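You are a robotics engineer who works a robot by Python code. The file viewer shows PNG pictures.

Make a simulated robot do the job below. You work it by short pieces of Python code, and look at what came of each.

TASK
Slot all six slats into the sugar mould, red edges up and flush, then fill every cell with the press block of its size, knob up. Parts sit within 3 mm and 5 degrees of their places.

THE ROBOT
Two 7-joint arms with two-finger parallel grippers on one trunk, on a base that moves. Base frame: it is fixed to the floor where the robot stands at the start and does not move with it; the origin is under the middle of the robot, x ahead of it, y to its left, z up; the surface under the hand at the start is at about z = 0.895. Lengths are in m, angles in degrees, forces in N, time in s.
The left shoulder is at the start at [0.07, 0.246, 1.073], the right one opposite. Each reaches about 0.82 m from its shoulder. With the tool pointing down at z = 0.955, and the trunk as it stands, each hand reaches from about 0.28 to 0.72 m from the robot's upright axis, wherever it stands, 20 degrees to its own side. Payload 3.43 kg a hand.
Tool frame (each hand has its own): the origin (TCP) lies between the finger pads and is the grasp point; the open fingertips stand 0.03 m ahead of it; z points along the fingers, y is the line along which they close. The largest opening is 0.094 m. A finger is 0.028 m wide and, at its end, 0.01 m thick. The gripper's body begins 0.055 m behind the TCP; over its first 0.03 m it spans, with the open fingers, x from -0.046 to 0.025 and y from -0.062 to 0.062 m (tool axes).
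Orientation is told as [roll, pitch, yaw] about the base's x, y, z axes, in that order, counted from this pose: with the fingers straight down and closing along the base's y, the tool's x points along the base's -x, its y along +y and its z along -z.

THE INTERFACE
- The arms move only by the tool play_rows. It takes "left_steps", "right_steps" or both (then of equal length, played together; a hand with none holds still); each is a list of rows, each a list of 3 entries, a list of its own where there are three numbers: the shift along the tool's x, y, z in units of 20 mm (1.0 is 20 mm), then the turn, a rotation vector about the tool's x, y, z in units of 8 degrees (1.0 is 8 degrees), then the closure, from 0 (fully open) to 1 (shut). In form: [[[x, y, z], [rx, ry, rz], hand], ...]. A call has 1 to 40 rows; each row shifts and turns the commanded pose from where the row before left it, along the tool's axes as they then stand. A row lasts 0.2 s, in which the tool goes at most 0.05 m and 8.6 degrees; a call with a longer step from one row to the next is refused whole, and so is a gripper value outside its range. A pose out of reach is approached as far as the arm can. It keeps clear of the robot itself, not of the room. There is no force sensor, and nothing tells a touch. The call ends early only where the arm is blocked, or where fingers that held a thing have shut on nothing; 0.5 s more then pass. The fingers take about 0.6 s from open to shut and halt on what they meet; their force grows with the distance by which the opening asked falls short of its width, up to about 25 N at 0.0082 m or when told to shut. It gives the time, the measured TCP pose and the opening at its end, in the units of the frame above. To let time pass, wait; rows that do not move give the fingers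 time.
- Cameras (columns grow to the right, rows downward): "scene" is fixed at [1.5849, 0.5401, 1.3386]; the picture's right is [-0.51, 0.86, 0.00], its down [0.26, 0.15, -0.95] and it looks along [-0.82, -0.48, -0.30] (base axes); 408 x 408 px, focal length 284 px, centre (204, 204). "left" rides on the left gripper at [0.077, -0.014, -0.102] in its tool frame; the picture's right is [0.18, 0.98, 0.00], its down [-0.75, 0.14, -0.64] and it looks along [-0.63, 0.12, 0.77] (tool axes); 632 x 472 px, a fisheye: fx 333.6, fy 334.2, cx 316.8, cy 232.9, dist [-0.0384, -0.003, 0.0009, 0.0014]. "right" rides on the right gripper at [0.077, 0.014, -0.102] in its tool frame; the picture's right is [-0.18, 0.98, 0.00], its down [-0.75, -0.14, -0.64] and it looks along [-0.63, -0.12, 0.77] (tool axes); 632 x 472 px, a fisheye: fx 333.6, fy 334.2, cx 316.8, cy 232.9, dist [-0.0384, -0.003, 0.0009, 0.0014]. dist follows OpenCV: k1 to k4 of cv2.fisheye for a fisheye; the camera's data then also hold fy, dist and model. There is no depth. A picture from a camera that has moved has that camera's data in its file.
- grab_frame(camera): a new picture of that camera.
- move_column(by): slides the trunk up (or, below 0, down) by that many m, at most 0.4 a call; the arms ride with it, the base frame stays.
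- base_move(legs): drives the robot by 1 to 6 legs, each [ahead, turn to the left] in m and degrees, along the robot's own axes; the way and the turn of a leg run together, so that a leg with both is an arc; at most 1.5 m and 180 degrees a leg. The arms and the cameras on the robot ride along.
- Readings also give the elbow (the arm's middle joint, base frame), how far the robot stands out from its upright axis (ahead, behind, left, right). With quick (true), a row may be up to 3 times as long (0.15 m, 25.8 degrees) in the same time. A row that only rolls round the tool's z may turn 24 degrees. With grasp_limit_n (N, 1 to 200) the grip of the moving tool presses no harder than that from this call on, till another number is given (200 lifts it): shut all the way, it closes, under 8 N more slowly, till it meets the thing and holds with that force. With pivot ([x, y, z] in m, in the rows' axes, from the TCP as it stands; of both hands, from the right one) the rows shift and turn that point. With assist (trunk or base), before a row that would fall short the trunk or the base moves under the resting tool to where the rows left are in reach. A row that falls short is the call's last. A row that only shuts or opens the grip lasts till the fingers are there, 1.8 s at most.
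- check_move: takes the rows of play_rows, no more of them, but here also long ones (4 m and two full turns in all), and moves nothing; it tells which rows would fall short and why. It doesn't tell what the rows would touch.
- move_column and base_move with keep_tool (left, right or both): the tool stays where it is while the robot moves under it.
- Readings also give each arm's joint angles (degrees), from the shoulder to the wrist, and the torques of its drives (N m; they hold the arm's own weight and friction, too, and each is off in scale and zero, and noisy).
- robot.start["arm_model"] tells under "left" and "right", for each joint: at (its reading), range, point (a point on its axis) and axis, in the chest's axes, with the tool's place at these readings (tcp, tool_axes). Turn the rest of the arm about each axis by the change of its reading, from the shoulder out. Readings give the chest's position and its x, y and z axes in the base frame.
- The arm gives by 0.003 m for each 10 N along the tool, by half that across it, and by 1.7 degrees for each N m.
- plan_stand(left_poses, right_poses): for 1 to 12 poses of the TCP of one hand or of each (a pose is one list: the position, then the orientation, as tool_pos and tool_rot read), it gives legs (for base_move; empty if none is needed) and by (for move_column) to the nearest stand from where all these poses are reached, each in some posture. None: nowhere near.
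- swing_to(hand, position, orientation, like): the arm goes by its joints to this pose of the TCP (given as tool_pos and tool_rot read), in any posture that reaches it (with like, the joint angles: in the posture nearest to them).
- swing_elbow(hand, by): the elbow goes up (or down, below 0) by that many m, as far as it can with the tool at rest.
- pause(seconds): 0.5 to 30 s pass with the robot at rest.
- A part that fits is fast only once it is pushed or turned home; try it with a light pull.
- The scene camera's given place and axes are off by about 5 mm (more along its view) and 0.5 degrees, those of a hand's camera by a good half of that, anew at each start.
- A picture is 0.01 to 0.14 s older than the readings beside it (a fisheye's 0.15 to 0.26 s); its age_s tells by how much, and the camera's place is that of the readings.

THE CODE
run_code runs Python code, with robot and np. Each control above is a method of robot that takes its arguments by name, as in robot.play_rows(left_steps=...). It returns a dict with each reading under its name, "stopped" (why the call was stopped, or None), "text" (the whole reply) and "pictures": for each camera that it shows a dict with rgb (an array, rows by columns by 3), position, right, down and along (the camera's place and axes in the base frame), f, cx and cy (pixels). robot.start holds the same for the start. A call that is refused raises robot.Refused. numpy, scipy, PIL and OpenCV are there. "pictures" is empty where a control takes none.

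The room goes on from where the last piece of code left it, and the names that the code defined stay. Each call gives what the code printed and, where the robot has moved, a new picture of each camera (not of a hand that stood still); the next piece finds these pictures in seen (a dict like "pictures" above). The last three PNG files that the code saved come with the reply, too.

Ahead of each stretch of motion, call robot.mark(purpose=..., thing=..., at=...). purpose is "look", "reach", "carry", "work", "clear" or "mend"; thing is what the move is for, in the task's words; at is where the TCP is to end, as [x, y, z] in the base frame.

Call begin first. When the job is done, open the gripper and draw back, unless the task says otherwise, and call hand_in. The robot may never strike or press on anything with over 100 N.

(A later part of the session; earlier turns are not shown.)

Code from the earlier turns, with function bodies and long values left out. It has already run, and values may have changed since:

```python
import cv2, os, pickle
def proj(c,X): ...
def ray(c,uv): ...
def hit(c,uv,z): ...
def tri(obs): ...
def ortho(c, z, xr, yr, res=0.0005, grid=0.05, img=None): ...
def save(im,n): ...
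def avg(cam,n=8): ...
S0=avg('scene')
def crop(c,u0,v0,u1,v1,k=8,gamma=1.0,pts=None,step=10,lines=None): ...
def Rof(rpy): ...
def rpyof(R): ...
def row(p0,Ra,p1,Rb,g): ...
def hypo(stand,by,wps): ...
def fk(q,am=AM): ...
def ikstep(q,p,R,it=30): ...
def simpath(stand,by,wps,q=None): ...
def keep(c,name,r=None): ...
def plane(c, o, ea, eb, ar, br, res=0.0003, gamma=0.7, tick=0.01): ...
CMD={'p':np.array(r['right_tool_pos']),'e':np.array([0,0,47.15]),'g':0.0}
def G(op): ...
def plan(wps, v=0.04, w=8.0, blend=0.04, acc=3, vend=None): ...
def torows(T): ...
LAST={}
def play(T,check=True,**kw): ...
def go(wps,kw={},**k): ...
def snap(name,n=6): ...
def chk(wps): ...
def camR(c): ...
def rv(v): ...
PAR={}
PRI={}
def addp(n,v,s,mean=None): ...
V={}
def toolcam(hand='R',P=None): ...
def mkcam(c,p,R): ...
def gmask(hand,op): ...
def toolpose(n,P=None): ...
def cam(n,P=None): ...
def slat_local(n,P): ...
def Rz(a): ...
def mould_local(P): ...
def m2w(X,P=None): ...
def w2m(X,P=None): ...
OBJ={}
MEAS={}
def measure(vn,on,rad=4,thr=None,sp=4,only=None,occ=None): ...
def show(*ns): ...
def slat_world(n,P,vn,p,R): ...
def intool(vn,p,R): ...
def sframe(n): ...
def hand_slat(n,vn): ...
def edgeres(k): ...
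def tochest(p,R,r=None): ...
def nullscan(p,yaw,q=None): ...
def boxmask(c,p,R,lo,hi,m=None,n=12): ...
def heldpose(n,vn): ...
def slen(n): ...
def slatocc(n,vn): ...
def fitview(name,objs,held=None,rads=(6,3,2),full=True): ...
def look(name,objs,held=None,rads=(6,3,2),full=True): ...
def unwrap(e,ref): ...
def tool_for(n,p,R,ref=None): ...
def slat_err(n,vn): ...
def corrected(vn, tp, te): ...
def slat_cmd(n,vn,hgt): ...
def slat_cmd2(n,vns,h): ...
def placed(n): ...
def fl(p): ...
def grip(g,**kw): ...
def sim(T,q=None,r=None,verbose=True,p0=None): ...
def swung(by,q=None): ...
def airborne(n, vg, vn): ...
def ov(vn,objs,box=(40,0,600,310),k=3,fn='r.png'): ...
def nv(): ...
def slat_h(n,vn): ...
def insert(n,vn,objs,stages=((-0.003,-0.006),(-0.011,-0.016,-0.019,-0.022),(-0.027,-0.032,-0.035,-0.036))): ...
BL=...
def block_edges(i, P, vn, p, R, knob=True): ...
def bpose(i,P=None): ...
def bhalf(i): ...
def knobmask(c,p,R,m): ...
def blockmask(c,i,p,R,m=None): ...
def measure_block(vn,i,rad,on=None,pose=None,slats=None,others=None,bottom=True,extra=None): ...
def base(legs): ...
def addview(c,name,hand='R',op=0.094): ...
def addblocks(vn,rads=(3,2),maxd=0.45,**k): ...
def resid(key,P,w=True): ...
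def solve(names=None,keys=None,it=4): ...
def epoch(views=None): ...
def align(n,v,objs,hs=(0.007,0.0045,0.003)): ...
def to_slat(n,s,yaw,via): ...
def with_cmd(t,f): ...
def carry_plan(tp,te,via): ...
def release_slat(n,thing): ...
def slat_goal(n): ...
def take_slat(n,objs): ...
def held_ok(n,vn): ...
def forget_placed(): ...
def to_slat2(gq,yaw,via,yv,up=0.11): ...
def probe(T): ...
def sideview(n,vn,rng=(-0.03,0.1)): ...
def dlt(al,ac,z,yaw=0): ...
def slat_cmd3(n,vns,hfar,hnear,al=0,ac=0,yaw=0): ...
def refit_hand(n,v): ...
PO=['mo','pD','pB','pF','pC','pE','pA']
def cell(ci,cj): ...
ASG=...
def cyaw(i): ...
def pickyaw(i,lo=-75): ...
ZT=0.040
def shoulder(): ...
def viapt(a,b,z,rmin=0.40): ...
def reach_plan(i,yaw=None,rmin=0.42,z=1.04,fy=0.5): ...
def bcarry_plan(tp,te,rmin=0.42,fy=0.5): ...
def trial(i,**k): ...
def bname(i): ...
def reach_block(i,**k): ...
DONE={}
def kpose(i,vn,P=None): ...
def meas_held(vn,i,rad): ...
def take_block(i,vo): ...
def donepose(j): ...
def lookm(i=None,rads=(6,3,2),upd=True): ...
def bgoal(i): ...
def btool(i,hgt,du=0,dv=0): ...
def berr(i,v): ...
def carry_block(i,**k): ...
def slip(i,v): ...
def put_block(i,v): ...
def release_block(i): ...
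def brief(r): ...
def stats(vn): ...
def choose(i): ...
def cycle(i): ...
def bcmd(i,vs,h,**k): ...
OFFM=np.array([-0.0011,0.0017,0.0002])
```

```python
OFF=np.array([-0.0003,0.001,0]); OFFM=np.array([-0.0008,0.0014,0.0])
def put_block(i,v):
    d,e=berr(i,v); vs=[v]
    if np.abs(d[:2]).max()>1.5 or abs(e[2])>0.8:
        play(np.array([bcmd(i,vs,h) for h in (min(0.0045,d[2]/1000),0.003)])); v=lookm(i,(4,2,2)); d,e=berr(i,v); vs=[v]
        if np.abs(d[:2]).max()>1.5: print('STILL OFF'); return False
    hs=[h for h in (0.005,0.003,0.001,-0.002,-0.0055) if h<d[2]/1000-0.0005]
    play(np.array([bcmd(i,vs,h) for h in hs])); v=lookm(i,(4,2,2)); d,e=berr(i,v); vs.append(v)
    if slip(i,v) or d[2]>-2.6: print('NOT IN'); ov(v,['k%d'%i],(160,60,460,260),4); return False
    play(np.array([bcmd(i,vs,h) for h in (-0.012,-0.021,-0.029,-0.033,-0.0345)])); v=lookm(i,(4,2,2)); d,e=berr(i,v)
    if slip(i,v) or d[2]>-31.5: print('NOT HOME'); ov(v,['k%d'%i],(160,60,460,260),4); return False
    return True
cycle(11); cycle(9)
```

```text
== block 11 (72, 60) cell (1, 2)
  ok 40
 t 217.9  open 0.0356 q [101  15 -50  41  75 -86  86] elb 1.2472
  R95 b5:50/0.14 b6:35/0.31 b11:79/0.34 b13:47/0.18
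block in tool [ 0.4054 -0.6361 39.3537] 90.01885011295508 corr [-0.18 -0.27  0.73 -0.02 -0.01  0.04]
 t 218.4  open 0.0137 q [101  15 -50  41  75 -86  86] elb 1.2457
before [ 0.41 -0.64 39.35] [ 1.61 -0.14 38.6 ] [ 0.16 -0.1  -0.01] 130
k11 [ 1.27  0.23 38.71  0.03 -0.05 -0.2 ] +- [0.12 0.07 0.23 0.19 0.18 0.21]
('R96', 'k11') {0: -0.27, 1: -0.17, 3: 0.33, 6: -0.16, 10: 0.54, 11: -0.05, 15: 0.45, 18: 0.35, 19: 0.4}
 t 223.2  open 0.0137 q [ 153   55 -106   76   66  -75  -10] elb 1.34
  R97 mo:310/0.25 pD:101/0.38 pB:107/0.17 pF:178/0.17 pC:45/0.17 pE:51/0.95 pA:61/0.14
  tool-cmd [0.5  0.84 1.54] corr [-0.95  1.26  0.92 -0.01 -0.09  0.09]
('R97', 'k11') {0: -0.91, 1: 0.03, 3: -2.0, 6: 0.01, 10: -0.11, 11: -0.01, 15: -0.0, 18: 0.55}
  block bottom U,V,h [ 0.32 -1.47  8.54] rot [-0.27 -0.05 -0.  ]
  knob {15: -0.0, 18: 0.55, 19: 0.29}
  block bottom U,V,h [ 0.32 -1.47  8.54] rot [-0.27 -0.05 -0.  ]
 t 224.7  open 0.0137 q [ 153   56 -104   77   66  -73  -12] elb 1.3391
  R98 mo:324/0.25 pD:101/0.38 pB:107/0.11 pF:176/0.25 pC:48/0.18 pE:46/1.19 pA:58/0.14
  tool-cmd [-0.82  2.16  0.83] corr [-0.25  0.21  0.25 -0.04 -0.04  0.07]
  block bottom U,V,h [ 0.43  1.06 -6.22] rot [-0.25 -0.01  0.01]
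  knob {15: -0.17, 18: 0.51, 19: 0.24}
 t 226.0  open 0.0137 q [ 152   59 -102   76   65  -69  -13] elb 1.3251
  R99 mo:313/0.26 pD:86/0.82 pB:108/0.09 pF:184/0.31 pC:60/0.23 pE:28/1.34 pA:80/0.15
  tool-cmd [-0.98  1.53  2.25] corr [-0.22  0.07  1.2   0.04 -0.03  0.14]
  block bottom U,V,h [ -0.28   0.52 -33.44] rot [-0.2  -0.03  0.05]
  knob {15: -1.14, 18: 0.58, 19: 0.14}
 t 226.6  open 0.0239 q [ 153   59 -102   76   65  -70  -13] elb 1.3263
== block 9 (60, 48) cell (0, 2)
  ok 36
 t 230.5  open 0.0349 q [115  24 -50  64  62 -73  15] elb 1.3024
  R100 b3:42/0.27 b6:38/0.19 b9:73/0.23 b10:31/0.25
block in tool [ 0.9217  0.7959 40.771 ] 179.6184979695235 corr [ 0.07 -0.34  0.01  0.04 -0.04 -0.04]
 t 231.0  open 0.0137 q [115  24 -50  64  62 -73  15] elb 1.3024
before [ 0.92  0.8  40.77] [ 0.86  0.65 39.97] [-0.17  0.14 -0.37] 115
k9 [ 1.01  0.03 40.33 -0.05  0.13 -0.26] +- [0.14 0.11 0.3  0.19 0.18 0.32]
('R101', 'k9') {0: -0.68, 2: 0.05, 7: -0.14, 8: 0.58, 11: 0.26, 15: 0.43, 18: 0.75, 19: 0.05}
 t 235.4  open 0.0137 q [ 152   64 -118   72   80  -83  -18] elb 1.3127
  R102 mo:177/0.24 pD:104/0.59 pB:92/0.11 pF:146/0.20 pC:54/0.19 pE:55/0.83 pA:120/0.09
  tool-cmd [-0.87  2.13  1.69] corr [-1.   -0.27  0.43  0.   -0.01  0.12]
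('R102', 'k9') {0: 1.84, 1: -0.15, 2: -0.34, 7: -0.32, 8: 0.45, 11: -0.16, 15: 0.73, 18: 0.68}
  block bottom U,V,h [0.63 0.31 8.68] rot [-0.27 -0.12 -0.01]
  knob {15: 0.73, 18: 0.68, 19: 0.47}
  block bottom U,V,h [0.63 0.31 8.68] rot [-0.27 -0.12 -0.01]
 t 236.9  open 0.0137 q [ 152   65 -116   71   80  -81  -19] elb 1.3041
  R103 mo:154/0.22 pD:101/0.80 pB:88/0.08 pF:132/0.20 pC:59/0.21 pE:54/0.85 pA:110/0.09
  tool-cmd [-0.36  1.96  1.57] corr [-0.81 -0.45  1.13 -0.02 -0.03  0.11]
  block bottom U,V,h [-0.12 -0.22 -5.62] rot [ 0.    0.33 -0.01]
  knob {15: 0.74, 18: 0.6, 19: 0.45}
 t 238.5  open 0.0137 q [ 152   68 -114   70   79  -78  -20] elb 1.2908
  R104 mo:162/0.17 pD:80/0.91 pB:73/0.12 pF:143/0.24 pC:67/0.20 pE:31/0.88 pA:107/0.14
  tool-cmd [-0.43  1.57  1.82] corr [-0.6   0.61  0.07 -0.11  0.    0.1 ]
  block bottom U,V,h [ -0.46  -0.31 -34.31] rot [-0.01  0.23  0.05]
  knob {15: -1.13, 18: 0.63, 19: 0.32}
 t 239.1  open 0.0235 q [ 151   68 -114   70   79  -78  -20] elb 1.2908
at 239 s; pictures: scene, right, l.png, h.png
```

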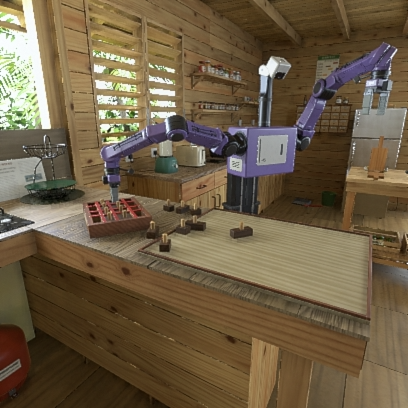

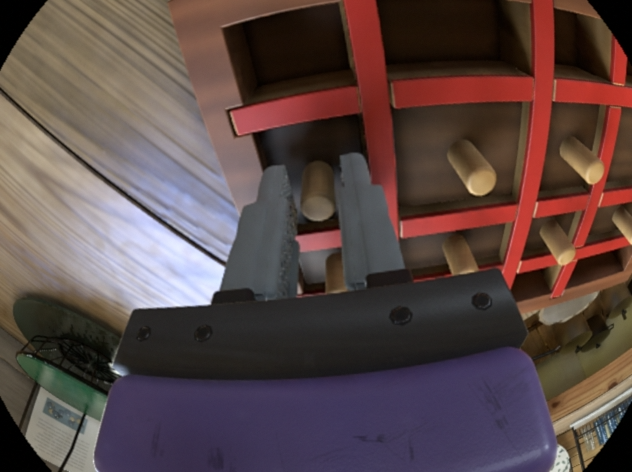

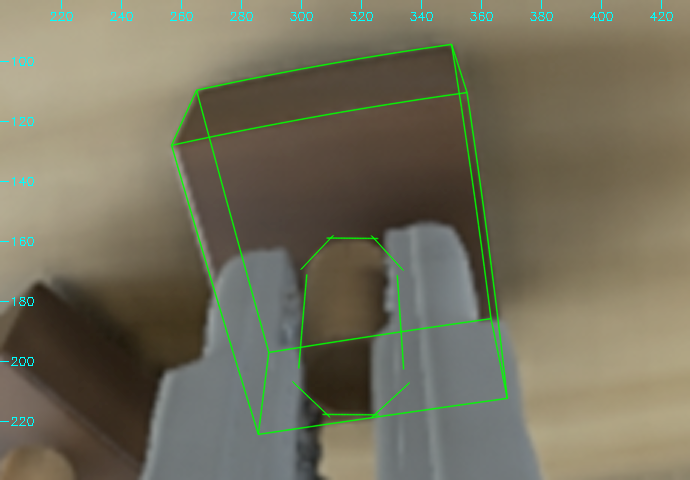

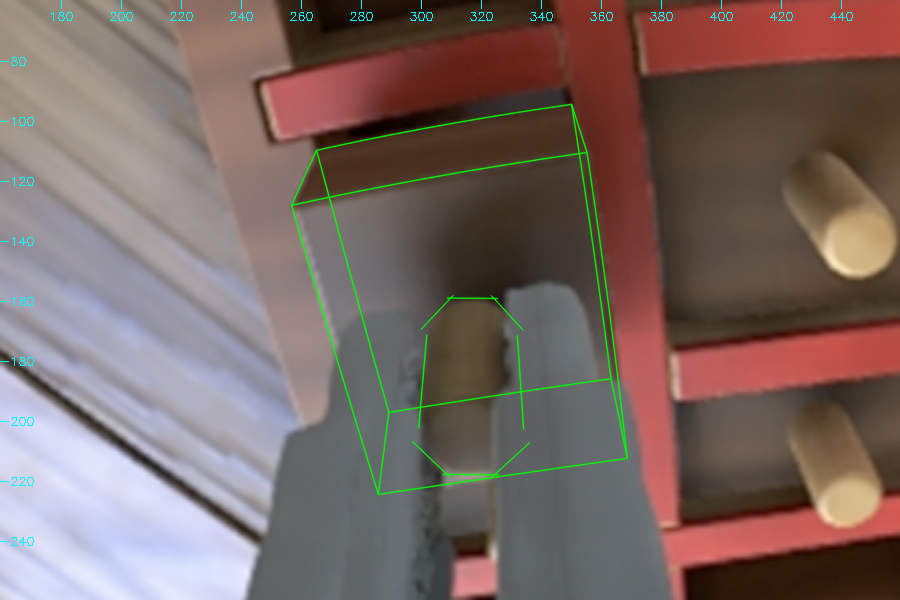

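```python
def goodedges(v,o):
    if o=='mo': return None
    E=OBJ[o][0](PAR,v); c=cam(v)['position']; out=[]
    for i,(A,B) in enumerate(E):
        n=np.cross(B-A,[0,0,1]); n/=np.linalg.norm(n)
        if i%2==1 or (c-A)@n<0.2*(c[2]-A[2]): out.append(i)
    return out
def fitm(v,i=None,rads=(6,3,2),upd=True):
    for n_,rad in enumerate(rads):
        c=cam(v); occ=np.zeros((472,632),np.uint8)
        if i is not None: blockmask(c,i,*kpose(i,v),occ)
        for j in DONE: knobmask(c,*donepose(j),occ)
        occ=cv2.dilate(occ,np.ones((9,9),np.uint8))
        for o in PO: measure(v,o,rad,occ=occ,thr=5 if o=='mo' else None,only=goodedges(v,o))
        solve(['v'+v]+(PO[1:] if upd and n_==len(rads)-1 else []),[q for q in MEAS if q[0]==v],it=3)
    stats(v)
def lookm(i=None,rads=(6,3,2),upd=True):
    v=nv(); addview(snap(v),v); fitm(v,i,rads,upd); p,R=toolpose(v); print('  tool-cmd',np.round((p-CMD['p'])*1000,2)); return v
for x,i in (('R97',11),('R99',11),('R102',9),('R104',9)): fitm(x,i,(3,2)); berr(i,x)
show(*PO)
cycle(13); cycle(10)
```

```text
R97 mo:311/0.30 pD:54/0.08 pB:60/0.06 pF:176/0.16 pC:23/0.08 pE:30/0.14 pA:61/0.16
  block bottom U,V,h [ 0.26 -1.42  8.69] rot [-0.27 -0.01 -0.03]
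  R99 mo:302/0.28 pD:46/0.13 pB:61/0.05 pF:76/0.12 pC:30/0.07 pE:13/0.34 pA:80/0.15
  block bottom U,V,h [ -0.38   0.37 -33.31] rot [-0.25  0.    0.01]
  R102 mo:179/0.28 pD:56/0.09 pB:55/0.10 pF:77/0.11 pC:54/0.20 pE:35/0.14 pA:64/0.12
  block bottom U,V,h [0.63 0.18 8.79] rot [-0.24 -0.1  -0.02]
  R104 mo:163/0.25 pD:41/0.09 pB:45/0.10 pF:67/0.12 pC:67/0.22 pE:19/0.21 pA:61/0.12
  block bottom U,V,h [ -0.5   -0.5  -34.29] rot [0.01 0.23 0.01]
mo [ 773.02 -402.86   56.78  948.76] +- [0.62 0.61 0.12 0.28]
pD [ 0.38 -0.85 -0.03  0.67] +- [0.14 0.13 0.06 0.09]
pB [ 0.34 -0.47 -0.11  0.56] +- [0.16 0.17 0.07 0.09]
pF [ 0.35 -0.06  0.19  0.44] +- [0.07 0.09 0.05 0.09]
pC [ 0.24  0.32 -0.05  0.31] +- [0.25 0.1  0.06 0.1 ]
pE [ 0.87 -1.27 -0.04  0.45] +- [0.2  0.19 0.08 0.09]
pA [ 0.08 -0.24 -0.08  0.53] +- [0.25 0.14 0.07 0.1 ]
== block 13 (84, 36) cell (3, 3)
  ok 36
 t 243.5  open 0.0349 q [134  -8 -35 109  60 -50 -39] elb 1.3934
  R105 b10:22/0.19 b13:78/0.16 b5:30/0.10 b6:19/0.22
block in tool [-0.5811  0.5042 40.485 ] 89.19730506694233 corr [-0.87 -0.8   0.35  0.01  0.08 -0.02]
 t 244.1  open 0.0136 q [134  -8 -35 109  60 -50 -40] elb 1.3934
before [-0.58  0.5  40.48] [-0.35  0.54 39.5 ] [ 0.17  0.01 -0.59] 65
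k13 [-0.4  -0.23 39.85 -0.05  0.14 -0.63] +- [0.12 0.07 0.21 0.19 0.17 0.21]
('R106', 'k13') {0: -0.28, 1: 0.54, 3: -0.01, 6: -0.16, 10: -0.31, 11: -0.26, 15: -0.22, 18: 0.61, 19: 0.39}
 t 247.8  open 0.0136 q [142  35 -84  94  61 -65   0] elb 1.3837
  R107 mo:276/0.33 pD:8/0.56 pB:9/0.15 pF:32/0.16 pC:19/0.19 pA:19/0.16
  tool-cmd [0.16 1.29 1.44]
('R107', 'k13') {0: 0.19, 1: -0.98, 3: -0.75, 6: -0.48, 10: -0.18, 11: 0.32, 15: 1.1, 18: 0.15, 19: 0.51}
  block bottom U,V,h [ 0.42 -0.91  8.44] rot [ 0.05  0.16 -0.24]
  knob {15: 1.1, 18: 0.15, 19: 0.51}
  block bottom U,V,h [ 0.42 -0.91  8.44] rot [ 0.05  0.16 -0.24]
 t 249.2  open 0.0136 q [141  36 -83  94  61 -63  -1] elb 1.3768
  R108 mo:249/0.31 pD:6/0.56 pB:10/0.10 pF:35/0.14 pC:15/0.23 pA:14/0.10
  tool-cmd [0.05 1.34 1.54]
  block bottom U,V,h [-0.02 -0.06 -5.4 ] rot [ 0.06  0.12 -0.15]
  knob {15: 1.08, 18: 0.2, 19: 0.56}
 t 250.6  open 0.0136 q [140  39 -80  94  61 -59  -3] elb 1.37
  R109 mo:235/0.42 pD:1/0.83 pB:9/0.21 pF:38/0.19 pC:9/0.27 pA:11/0.11
  tool-cmd [-0.58  1.96  0.88]
  block bottom U,V,h [  0.51   0.45 -35.11] rot [-0.18 -0.24 -0.05]
  knob {15: 0.88, 18: 0.25, 19: 1.12}
 t 251.2  open 0.0239 q [140  39 -80  94  61 -59  -3] elb 1.3692
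== block 10 (48, 36) cell (2, 3)
  ok 26
 t 254.0  open 0.0369 q [111  32 -55  56  67 -78  71] elb 1.2821
  R110 b3:29/0.22 b5:30/0.20 b6:58/0.30 b10:57/0.26
block in tool [ 0.3152  1.0229 41.9661] 89.91461999714423 corr [-0.36 -0.1   0.56 -0.05  0.05 -0.02]
 t 254.8  open 0.0137 q [112  32 -55  57  67 -78  71] elb 1.2841
before [ 0.32  1.02 41.97] [-0.04  0.7  41.14] [-0.08  0.24 -0.1 ] 126
k10 [ 0.36  0.18 40.78 -0.02  0.37 -0.17] +- [0.15 0.09 0.3  0.19 0.18 0.42]
('R111', 'k10') {1: -0.44, 3: -0.43, 6: -0.12, 10: 0.06, 11: -0.21, 15: -0.59, 18: 0.27, 19: -0.04}
 t 258.3  open 0.0137 q [151  39 -94  97  57 -62 -10] elb 1.3955
  R112 mo:339/0.28 pD:16/0.23 pB:20/0.16 pF:60/0.11 pC:17/0.11 pA:10/0.15
  tool-cmd [-1.51  2.84 -0.8 ]
('R112', 'k10') {1: -0.09, 3: 1.71, 6: -0.69, 10: 0.65, 11: 0.09, 15: 1.47, 18: 0.31}
  block bottom U,V,h [0.72 1.34 6.2 ] rot [-0.11  0.11  0.15]
  knob {15: 1.48, 18: 0.31, 19: -0.03}
  block bottom U,V,h [0.72 1.34 6.2 ] rot [-0.11  0.11  0.15]
 t 259.7  open 0.0137 q [151  40 -93  96  57 -61 -10] elb 1.3858
  R113 mo:336/0.31 pD:16/0.18 pB:22/0.12 pF:62/0.13 pC:17/0.05 pA:10/0.12
  tool-cmd [-0.84  1.97  0.34]
  block bottom U,V,h [-0.34 -0.62 -4.36] rot [-0.12  0.16  0.04]
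  knob {15: 1.48, 18: 0.29, 19: 0.09}
 t 261.2  open 0.0137 q [150  44 -91  96  57 -57 -12] elb 1.3745
  R114 mo:338/0.39 pB:30/0.07 pF:67/0.14 pC:14/0.11 pA:9/0.15
  tool-cmd [-0.75  1.35  0.62]
  block bottom U,V,h [ -0.52  -0.65 -33.65] rot [-0.01  0.13  0.11]
  knob {15: 1.3, 18: 0.34, 19: -0.47}
 t 261.7  open 0.0234 q [150  44 -91  96  57 -57 -12] elb 1.3745
at 262 s; pictures: scene, right, l.png, h.png
```

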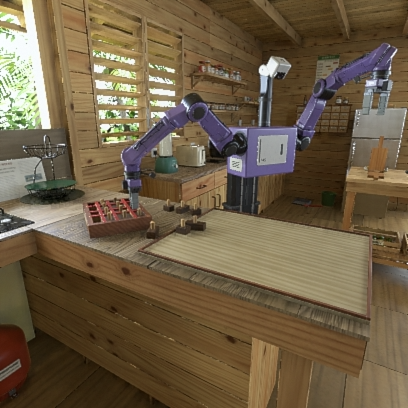

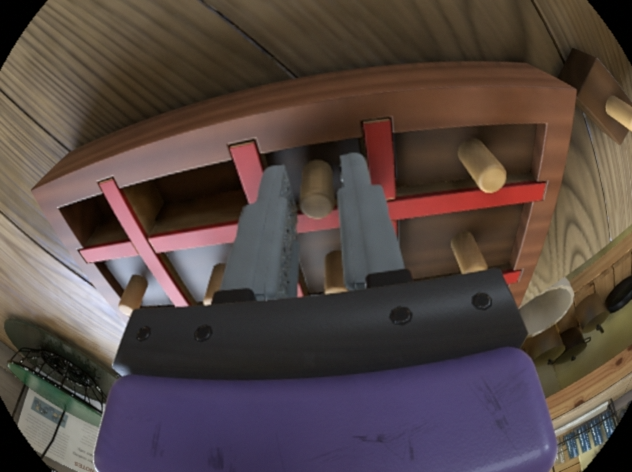

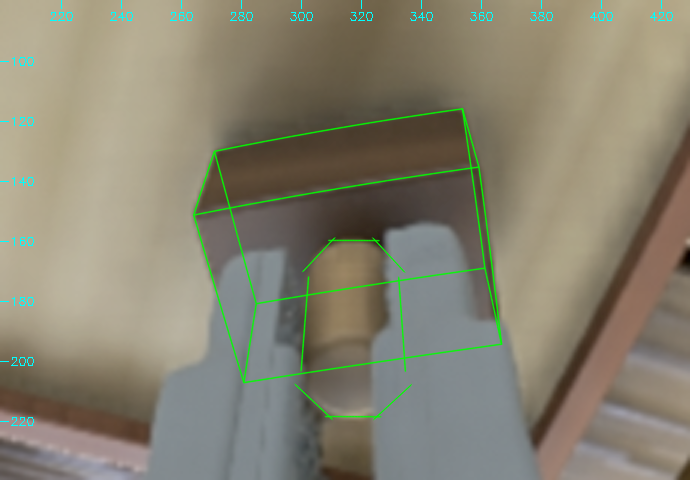

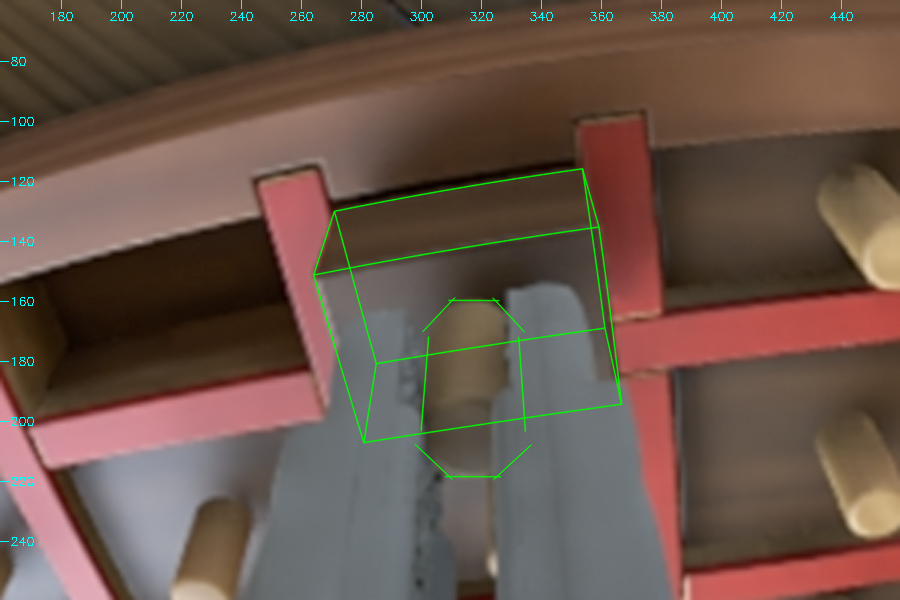

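```python
save(np.hstack([ortho(cam('R48'),z,(-0.7,0.5),(-1.0,0.45),0.0018,0.1,img=(255*(V['R48']['c']['rgb']/255.)**0.7).astype(np.uint8)) for z in (0.0,0.12)]),'r.png')
save(crop(S0,115,150,240,215,12,0.8),'s.png')
save(np.hstack([crop(cam('R7'),0,150,160,472,3,0.6,step=20),crop(cam('R19'),472,150,632,472,3,0.6,step=20)]),'l.png')
```

```text
at 262 s; pictures: r.png, s.png, l.png
```

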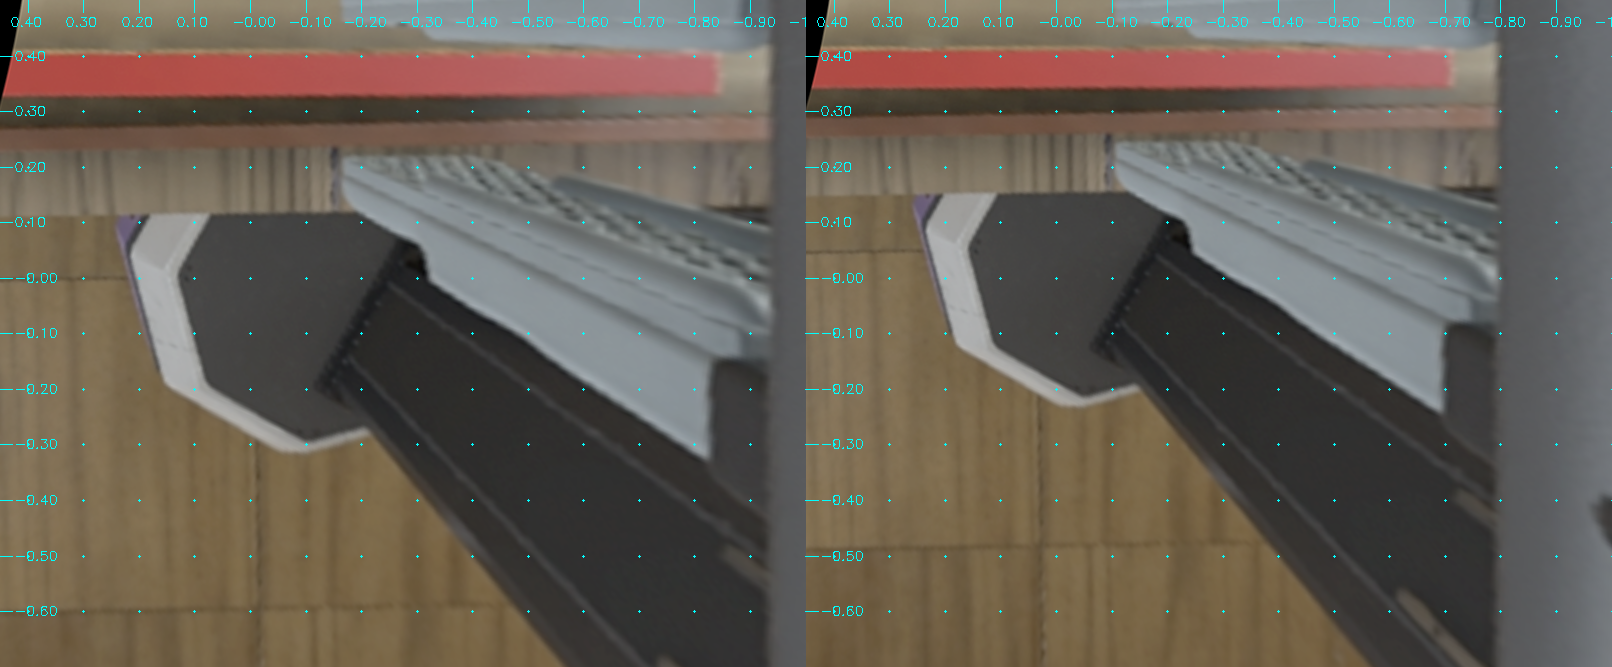

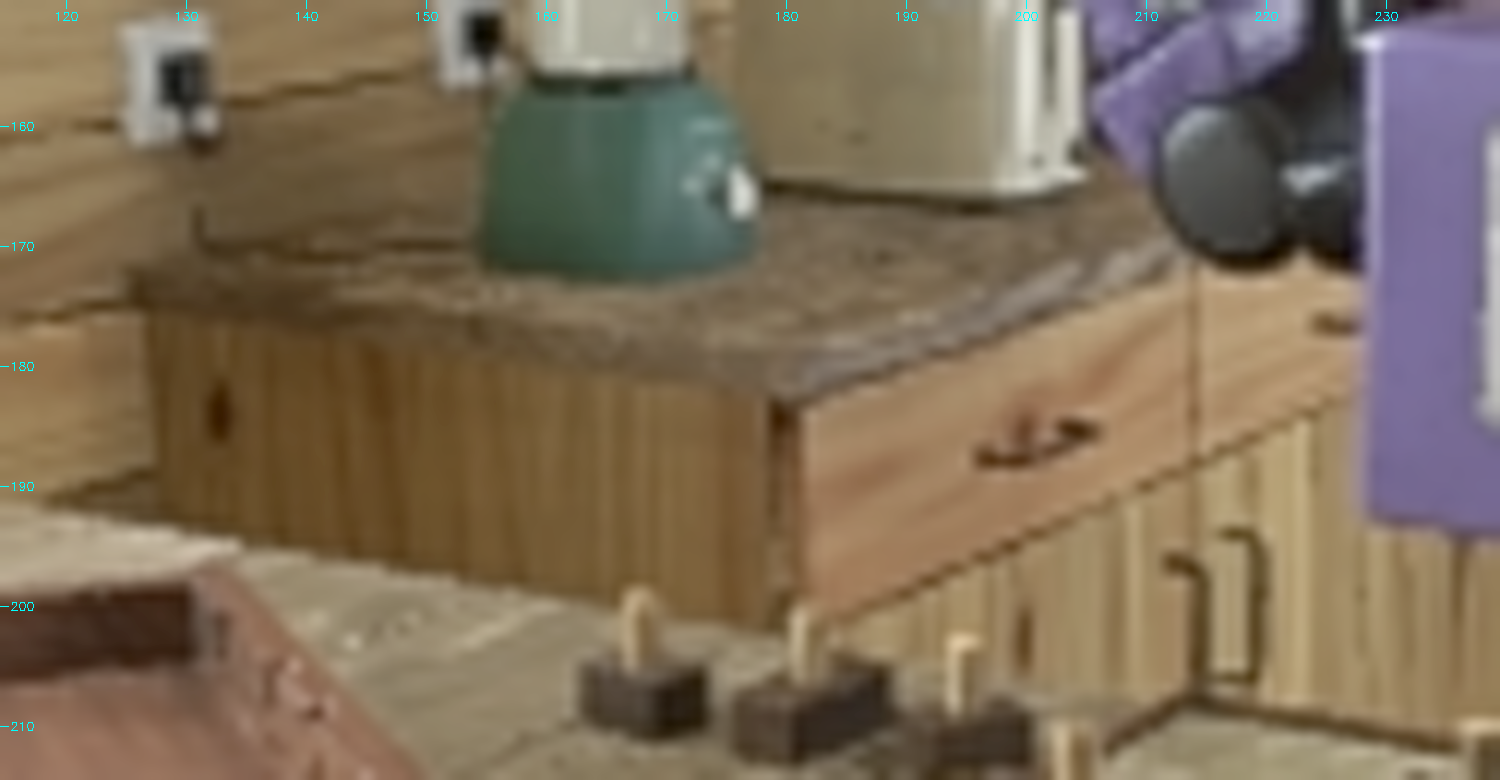

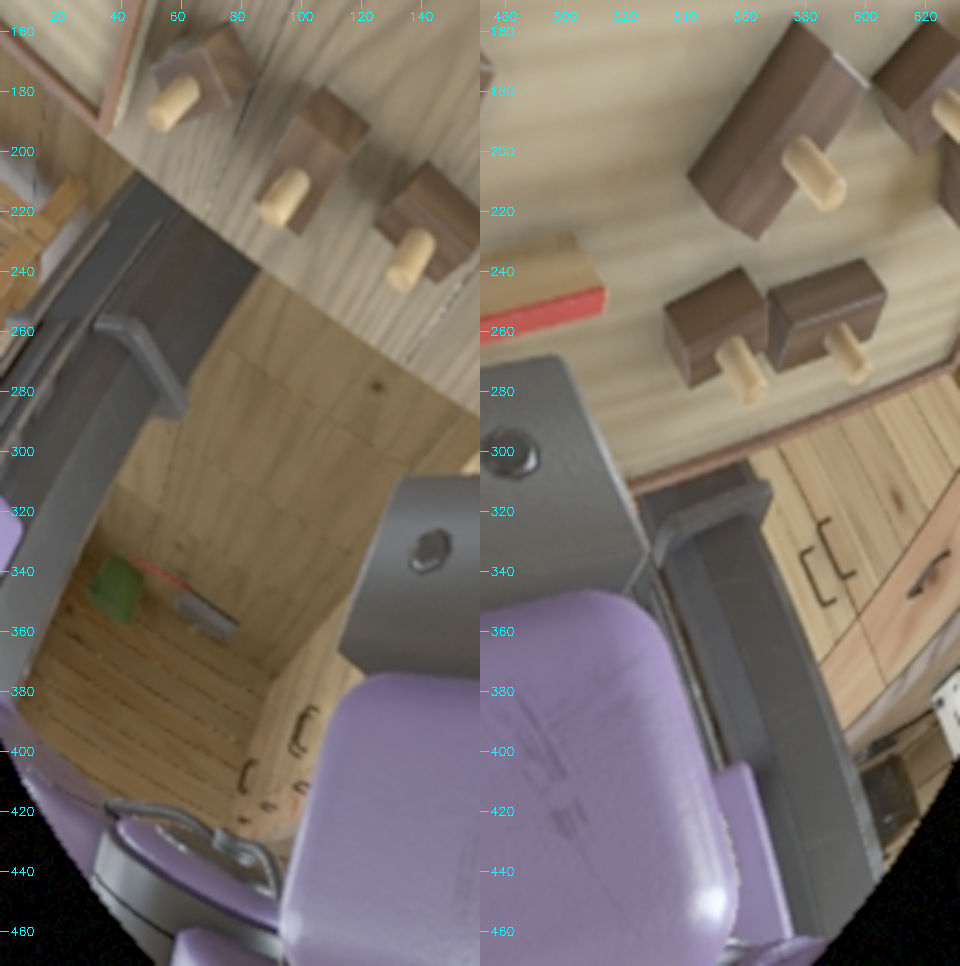

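```python
print(hit(S0,[180,180],0.895))
def clamp():
    for n in 'ABCDEF':
        PAR['p'+n][:2]=np.clip(PAR['p'+n][:2],-.6,.6); PAR['p'+n][3]=0.35; PRI['p'+n]=(PAR['p'+n].copy(),np.array([.2,.2,.08,.1]))
clamp(); cycle(3); clamp(); cycle(6)
```

```text
[-0.0649 -0.6267  0.895 ]
== block 3 (72, 36) cell (1, 3)
  ok 23
 t 264.1  open 0.0367 q [127  32 -65  88  64 -61  43] elb 1.3403
  R115 b3:45/0.24 b0:15/0.09
block in tool [-0.3904 -0.3807 40.1476] 90.24944552449413 corr [ 0.6  -1.18 -0.45 -0.   -0.02  0.14]
 t 264.7  open 0.0134 q [127  32 -65  88  64 -61  43] elb 1.3403
before [-0.39 -0.38 40.15] [-0.95 -0.82 40.62] [-0.08  0.09  0.22] 16
k3 [-0.41  0.28 39.28 -0.02  0.16  0.37] +- [0.17 0.08 0.29 0.19 0.19 0.36]
('R116', 'k3') {0: -0.93, 1: -0.38, 3: 0.48, 6: -0.44, 10: 0.48, 11: 0.21, 15: -0.27, 18: 0.29, 19: -0.1}
 t 267.9  open 0.0134 q [ 153   45 -104   95   64  -66  -20] elb 1.3794
  R117 mo:379/0.33 pD:24/0.07 pB:43/0.06 pF:61/0.13 pC:9/0.12 pE:4/0.09 pA:30/0.07
  tool-cmd [-0.62  1.4  -0.1 ]
('R117', 'k3') {0: 0.84, 1: -0.08, 3: -0.01, 6: -0.56, 10: -0.65, 11: -0.35, 15: 1.84, 18: 0.32}
  block bottom U,V,h [0.43 0.06 6.9 ] rot [ 0.05 -0.23 -0.12]
  knob {15: 1.87, 18: 0.32, 19: 0.29}
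  block bottom U,V,h [0.43 0.06 6.9 ] rot [ 0.05 -0.23 -0.12]
 t 269.3  open 0.0134 q [ 153   46 -103   95   64  -64  -22] elb 1.3753
  R118 mo:357/0.35 pD:23/0.11 pB:41/0.09 pF:60/0.10 pC:8/0.16 pE:4/0.18 pA:27/0.12
  tool-cmd [-0.51  0.73  1.15]
  block bottom U,V,h [-0.3  -0.68 -4.24] rot [-0.14 -0.13 -0.15]
  knob {15: 1.85, 18: 0.32, 19: 0.42}
 t 270.6  open 0.0134 q [ 153   49 -101   94   64  -60  -24] elb 1.3641
  R119 mo:359/0.39 pD:12/0.10 pB:35/0.09 pF:67/0.09 pC:6/0.15 pE:4/0.03 pA:24/0.06
  tool-cmd [-0.53  0.72  2.13]
  block bottom U,V,h [ -0.26  -0.69 -32.89] rot [-0.27 -0.06 -0.13]
  knob {15: 1.53, 18: 0.31, 19: -0.55}
 t 271.1  open 0.0236 q [ 153   50 -101   94   64  -60  -24] elb 1.3641
== block 6 (48, 36) cell (0, 3)
  ok 29
 t 274.1  open 0.0357 q [131  14 -57 106  63 -53 -15] elb 1.3812
  R120 b5:112/0.15 b6:51/0.13
block in tool [ 0.4371 -0.1608 39.2696] 89.79886310291458 corr [ 0.28 -0.67 -1.07  0.04  0.03 -0.02]
 t 274.7  open 0.0133 q [131  14 -57 106  63 -54 -15] elb 1.382
before [ 0.44 -0.16 39.27] [ 0.57 -0.15 39.11] [-0.17  0.07 -0.19] 112
k6 [ 0.76 -0.13 38.74  0.04  0.05  0.04] +- [0.16 0.1  0.29 0.19 0.18 0.41]
('R121', 'k6') {1: -0.27, 3: -0.43, 6: 0.03, 10: -0.02, 11: -0.25, 15: 0.25, 18: 0.56}
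 t 278.4  open 0.0133 q [ 150   55 -114   89   77  -76  -29] elb 1.3385
  R122 mo:253/0.25 pD:29/0.08 pB:41/0.06 pF:58/0.07 pC:23/0.11 pE:11/0.19 pA:41/0.08
  tool-cmd [0.36 0.05 1.58]
('R122', 'k6') {1: -0.78, 3: 2.29, 6: -0.41, 10: -0.04, 11: 0.75, 15: 1.74, 18: 0.51}
  block bottom U,V,h [-0.67 -1.54  8.58] rot [0.06 0.13 0.08]
  knob {15: 1.76, 18: 0.51, 19: 0.74}
  block bottom U,V,h [-0.67 -1.54  8.58] rot [0.06 0.13 0.08]
 t 279.1  open 0.0133 q [ 150   55 -114   90   77  -75  -30] elb 1.3432
  R123 mo:233/0.28 pD:31/0.09 pB:40/0.07 pF:59/0.06 pC:22/0.09 pE:12/0.16 pA:39/0.08
  tool-cmd [0.39 0.67 1.54]
  block bottom U,V,h [ 0.27 -0.14  2.96] rot [0.06 0.1  0.06]
 t 280.2  open 0.0133 q [ 150   56 -113   90   78  -74  -31] elb 1.3387
  R124 mo:217/0.27 pD:29/0.08 pB:40/0.06 pF:56/0.07 pC:21/0.10 pE:12/0.17 pA:37/0.06
  tool-cmd [-0.69  1.19  1.14]
  block bottom U,V,h [ 0.12  0.58 -5.91] rot [-0.15 -0.28  0.05]
  knob {15: 1.33, 18: 0.52, 19: 0.66}
 t 281.4  open 0.0133 q [ 150   58 -111   89   77  -70  -32] elb 1.3298
  R125 mo:218/0.25 pD:14/0.10 pB:38/0.06 pF:56/0.09 pC:23/0.15 pE:12/0.15 pA:33/0.06
  tool-cmd [-0.6   0.9   2.92]
  block bottom U,V,h [ -0.13   0.   -32.92] rot [-0.14 -0.18 -0.03]
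  knob {15: 0.52, 18: 0.5}
 t 282.3  open 0.0235 q [ 150   59 -111   90   77  -70  -32] elb 1.3264
at 282 s; pictures: scene, right, l.png, h.png
```

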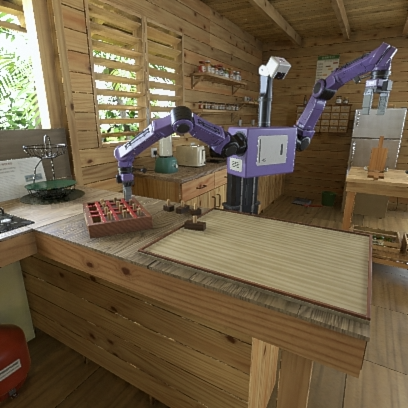

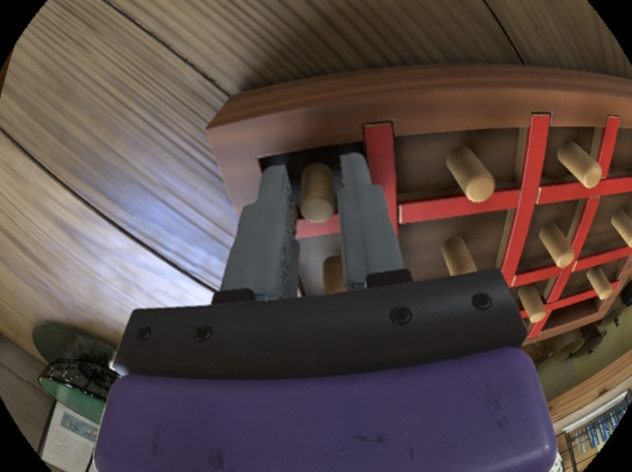

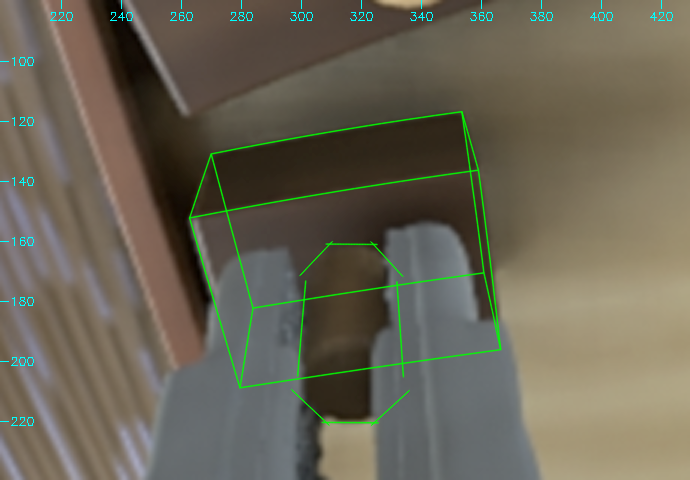

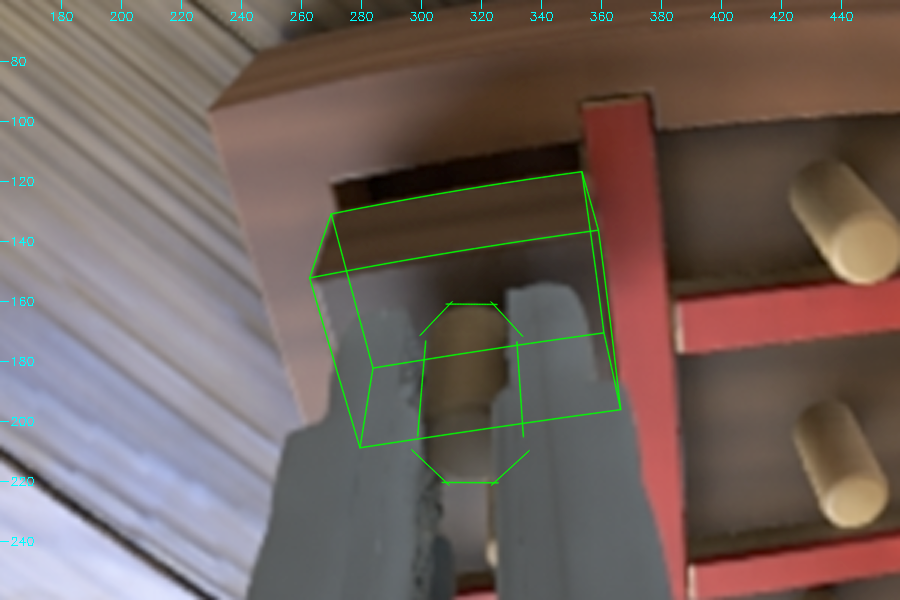

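```python
r=LAST['r']; b0_=np.array(r['chest position'])[:2]; h0_=r['robot x, y, heading'][2]; print(b0_,h0_,[round(pickyaw(i)) for i in (5,2,1,0)])
def hyp(stand,seq):
    def tr(p,y):
        q=Rz(h0_-stand[2])@np.r_[p[:2]-np.array(stand[:2]),p[2]]; return np.r_[q[:2]+b0_,q[2],0,0,y+h0_-stand[2],0.5]
    T=list(reach_plan(5)[3::4]); g5=bpose(5)[0]
    T+= [np.r_[g5+[0,0,ZT],0,0,pickyaw(5),1],np.r_[g5[:2],1.075,0,0,pickyaw(5),1]]
    for i,y in seq:
        if i!=5:
            p=bpose(i)[0]; T+=[tr(np.r_[p[:2],1.04],y),tr(p+[0,0,ZT],y),tr(np.r_[p[:2],1.07],y)]
        c=m2w(cell(*ASG[i])); T+=[tr(np.r_[c[:2],1.08],-33),tr(np.r_[c[:2],0.98],-33),tr(np.r_[c[:2],1.04],-33)]
    T=np.array(T); print(stand,len(T),robot.check_move(right_steps=torows(T))['text'])
for stand in ((0.085,-0.30,42),(0.085,-0.30,45)):
    hyp(stand,[(5,0),(2,pickyaw(2)),(1,pickyaw(1))]); hyp(stand,[(5,0),(1,pickyaw(1)-180),(0,pickyaw(0))])
```

```text
[ 0.0806 -0.0228] 60.2 [12, 56, 88, -9]
(0.085, -0.3, 42) 20 every row is in reach
(0.085, -0.3, 42) 20 right hand would fall short: row 11, 12, 13, 14, 15 (row 11: joint 1 at its end (1 is at the shoulder); short by 0.025 m and 0.0 degrees; another posture of the arm reaches the last pose; with assist the robot looks for a place from which the rows are in reach)
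(0.085, -0.3, 45) 20 every row is in reach
(0.085, -0.3, 45) 20 right hand would fall short: row 11, 12, 17 (row 11: the arm would meet the robot's body; short by 0.029 m and 0.0 degrees; another posture of the arm reaches the last pose; with assist the robot looks for a place from which the rows are in reach)
at 282 s; pictures: scene
```

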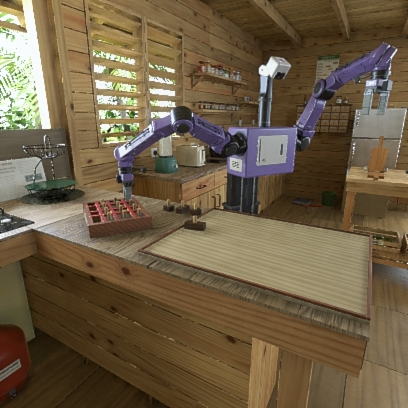

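```python
hyp((0.085,-0.30,43),[(5,0),(0,pickyaw(0)),(1,pickyaw(1))]); hyp((0.085,-0.30,43),[(5,0),(1,pickyaw(1)),(0,pickyaw(0))])
clamp(); i=5
v,pp=reach_block(i); assert abs(pp[0])<4 and abs(pp[1])<2.5 and 35<pp[2]<44
vg=take_block(i,v); ov(vg,['k5'],(200,80,430,240),3,'l.png')
tp,te=btool(5,0.007); robot.mark(purpose='carry',thing=bname(5),at=fl(tp-[0,0,0.041]))
go([(np.r_[CMD['p'][:2],1.04],CMD['e'],1),([0.76,0.0,1.08],-5,1)],blend=0.03)
base([[0,30.7],[-0.277,0],[0,-47.5]]); print(shoulder())
```

```text
(0.085, -0.3, 43) 20 right hand would fall short: row 11, 17 (row 11: the arm would meet the robot's body; short by 0.026 m and 0.0 degrees; another posture of the arm reaches the last pose; with assist the robot looks for a place from which the rows are in reach)
(0.085, -0.3, 43) 20 right hand would fall short: row 11 (row 11: the arm would meet the robot's body; short by 0.027 m and 0.0 degrees; another posture of the arm reaches the last pose; with assist the robot looks for a place from which the rows are in reach)
 t 285.7  open 0.0345 q [128   2 -59 119  77 -56 -35] elb 1.3794
  R126 b5:77/0.11
block in tool [ 0.1966  0.7139 40.9446] 89.85273951568 corr [ 0.5  -0.55 -0.07  0.05  0.01 -0.  ]
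 t 286.2  open 0.0138 q [128   2 -59 119  77 -56 -35] elb 1.3794
before [ 0.2   0.71 40.94] [-0.18  0.99 40.93] [ 0.06 -0.2  -0.16] 0
k5 [ 0.43 -0.37 40.11  0.12 -0.21 -0.35] +- [0.12 0.07 0.23 0.19 0.18 0.21]
('R127', 'k5') {0: 0.41, 1: -0.03, 3: -0.22, 6: -0.03, 10: 0.31, 11: -0.05, 15: 0.39, 18: 0.17, 19: 0.59}
 t 287.9  open 0.0138 q [132   0 -66 101  70 -76   4] elb 1.3944
 t 298.5  open 0.0138 q [131   0 -67 101  71 -77   4] elb 1.3951
[0.0875, -0.3055, 44.0] [0.0833, -0.3057, 1.2115]
[ 0.3046 -0.434   1.2114]
at 299 s; pictures: scene, right, left, l.png
```

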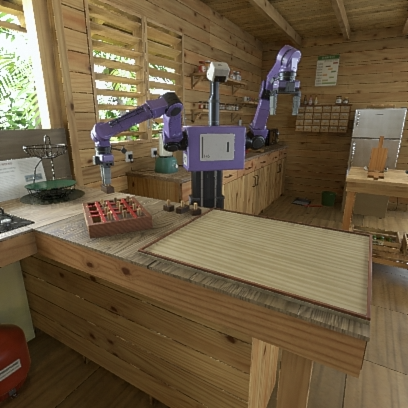

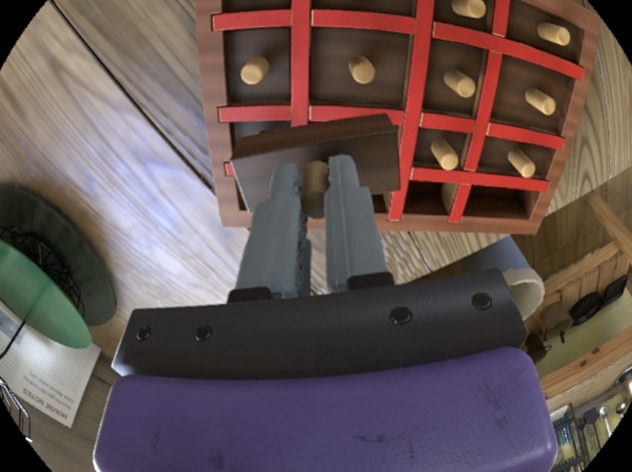

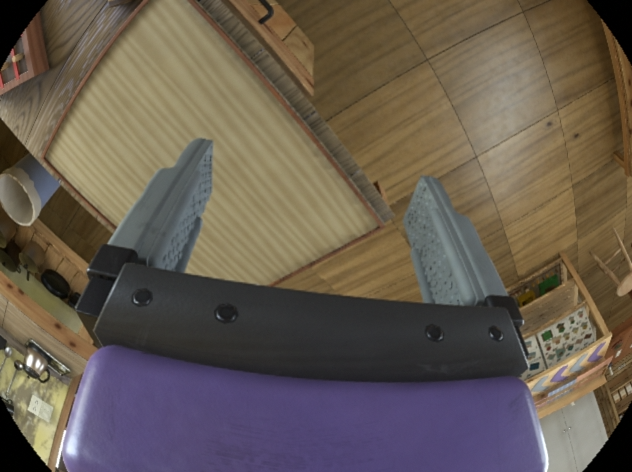

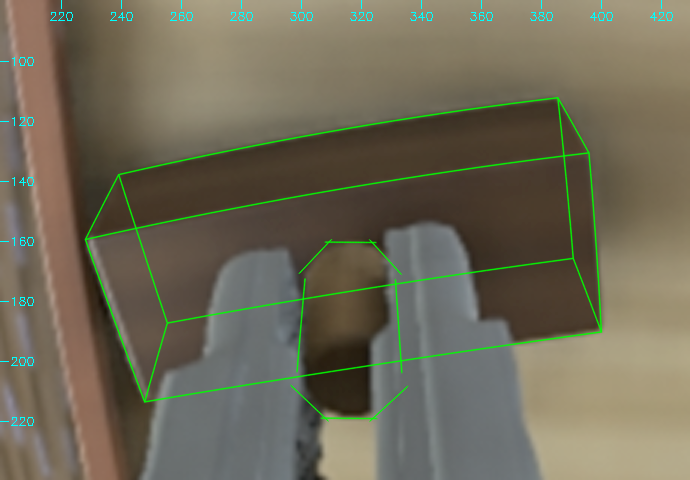

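```python
v=lookm(5,(8,5,3,2)); show(*PO); p,R=toolpose(v); OFFM=p-CMD['p']; OFF=OFFM.copy(); OFFE=unwrap(rpyof(R),CMD['e'][2])-CMD['e']; print(OFFM,OFFE)
tp,te=btool(5,0.007); tp=tp-OFFM; te=te-OFFE
T=plan([(np.r_[tp[:2],1.08],te,1),(tp+[0,0,0.004],te,1)],blend=[(0.05,0.028)],v=0.045); play(np.vstack([T,[np.r_[tp,te,1]]]))
v=lookm(5); ov(v,['k5']+PO,(120,0,520,300),3,'h.png')
if meas_held(v,5,2): edgeres((v,'k5'))
assert not slip(5,v)
if put_block(5,v): release_block(5)
```

```text
R128 mo:264/0.26 pD:55/0.09 pB:49/0.07 pF:167/0.25 pC:50/0.30 pE:35/0.17 pA:55/0.16
  tool-cmd [-2.69  0.36 -0.02]
mo [ 773.02 -402.86   56.78  948.76] +- [0.62 0.61 0.12 0.28]
pD [ 0.21 -0.85 -0.04  0.42] +- [0.1  0.1  0.04 0.09]
pB [ 0.21 -0.26 -0.16  0.37] +- [0.15 0.11 0.06 0.1 ]
pF [ 0.46 -0.46 -0.03  0.41] +- [0.1  0.09 0.04 0.1 ]
pC [0.26 0.73 0.01 0.36] +- [0.2  0.1  0.07 0.1 ]
pE [ 0.61 -0.64 -0.1   0.35] +- [0.14 0.14 0.07 0.1 ]
pA [-0.05  0.13  0.02  0.35] +- [0.18 0.11 0.06 0.1 ]
[-0.0027  0.0004 -0.    ] [-0.06   -0.0843 -0.1018]
 t 301.0  open 0.0138 q [108  20 -53  44  73 -91  52] elb 1.2752
  R129 mo:204/0.38 pD:171/0.24 pB:34/0.11 pC:20/0.17 pE:34/0.20 pA:41/0.10
  tool-cmd [-2.02  1.53 -2.39]
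('R129', 'k5') {0: 0.21, 1: -0.85, 3: 0.51, 6: -0.44, 10: 0.66, 11: 1.03, 15: 0.6, 18: 0.08, 19: 0.72}
  knob {15: 0.6, 18: 0.08, 19: 0.72}
  block bottom U,V,h [1.21 0.29 4.63] rot [0.17 0.21 0.13]
 t 302.2  open 0.0138 q [107  20 -52  44  73 -90  52] elb 1.2729
  R130 mo:212/0.36 pD:171/0.30 pB:37/0.15 pC:20/0.22 pE:44/0.22 pA:38/0.14
  tool-cmd [-1.69  1.32  0.1 ]
  block bottom U,V,h [ 0.16 -0.09 -3.  ] rot [0.28 0.19 0.13]
  knob {15: 0.29, 18: 0.09, 19: 0.83}
 t 303.8  open 0.0138 q [104  20 -51  44  73 -86  50] elb 1.2585
  R131 mo:238/0.43 pD:183/0.19 pB:43/0.13 pC:7/0.30 pE:29/0.19 pA:36/0.11
  tool-cmd [-2.45  1.11 -0.02]
  block bottom U,V,h [  0.17   0.2  -33.37] rot [ 0.   -0.29 -0.15]
  knob {15: 0.76, 18: 0.18, 19: 1.06}
 t 304.4  open 0.0237 q [104  20 -51  44  73 -86  50] elb 1.2585
at 304 s; pictures: scene, right, h.png
```

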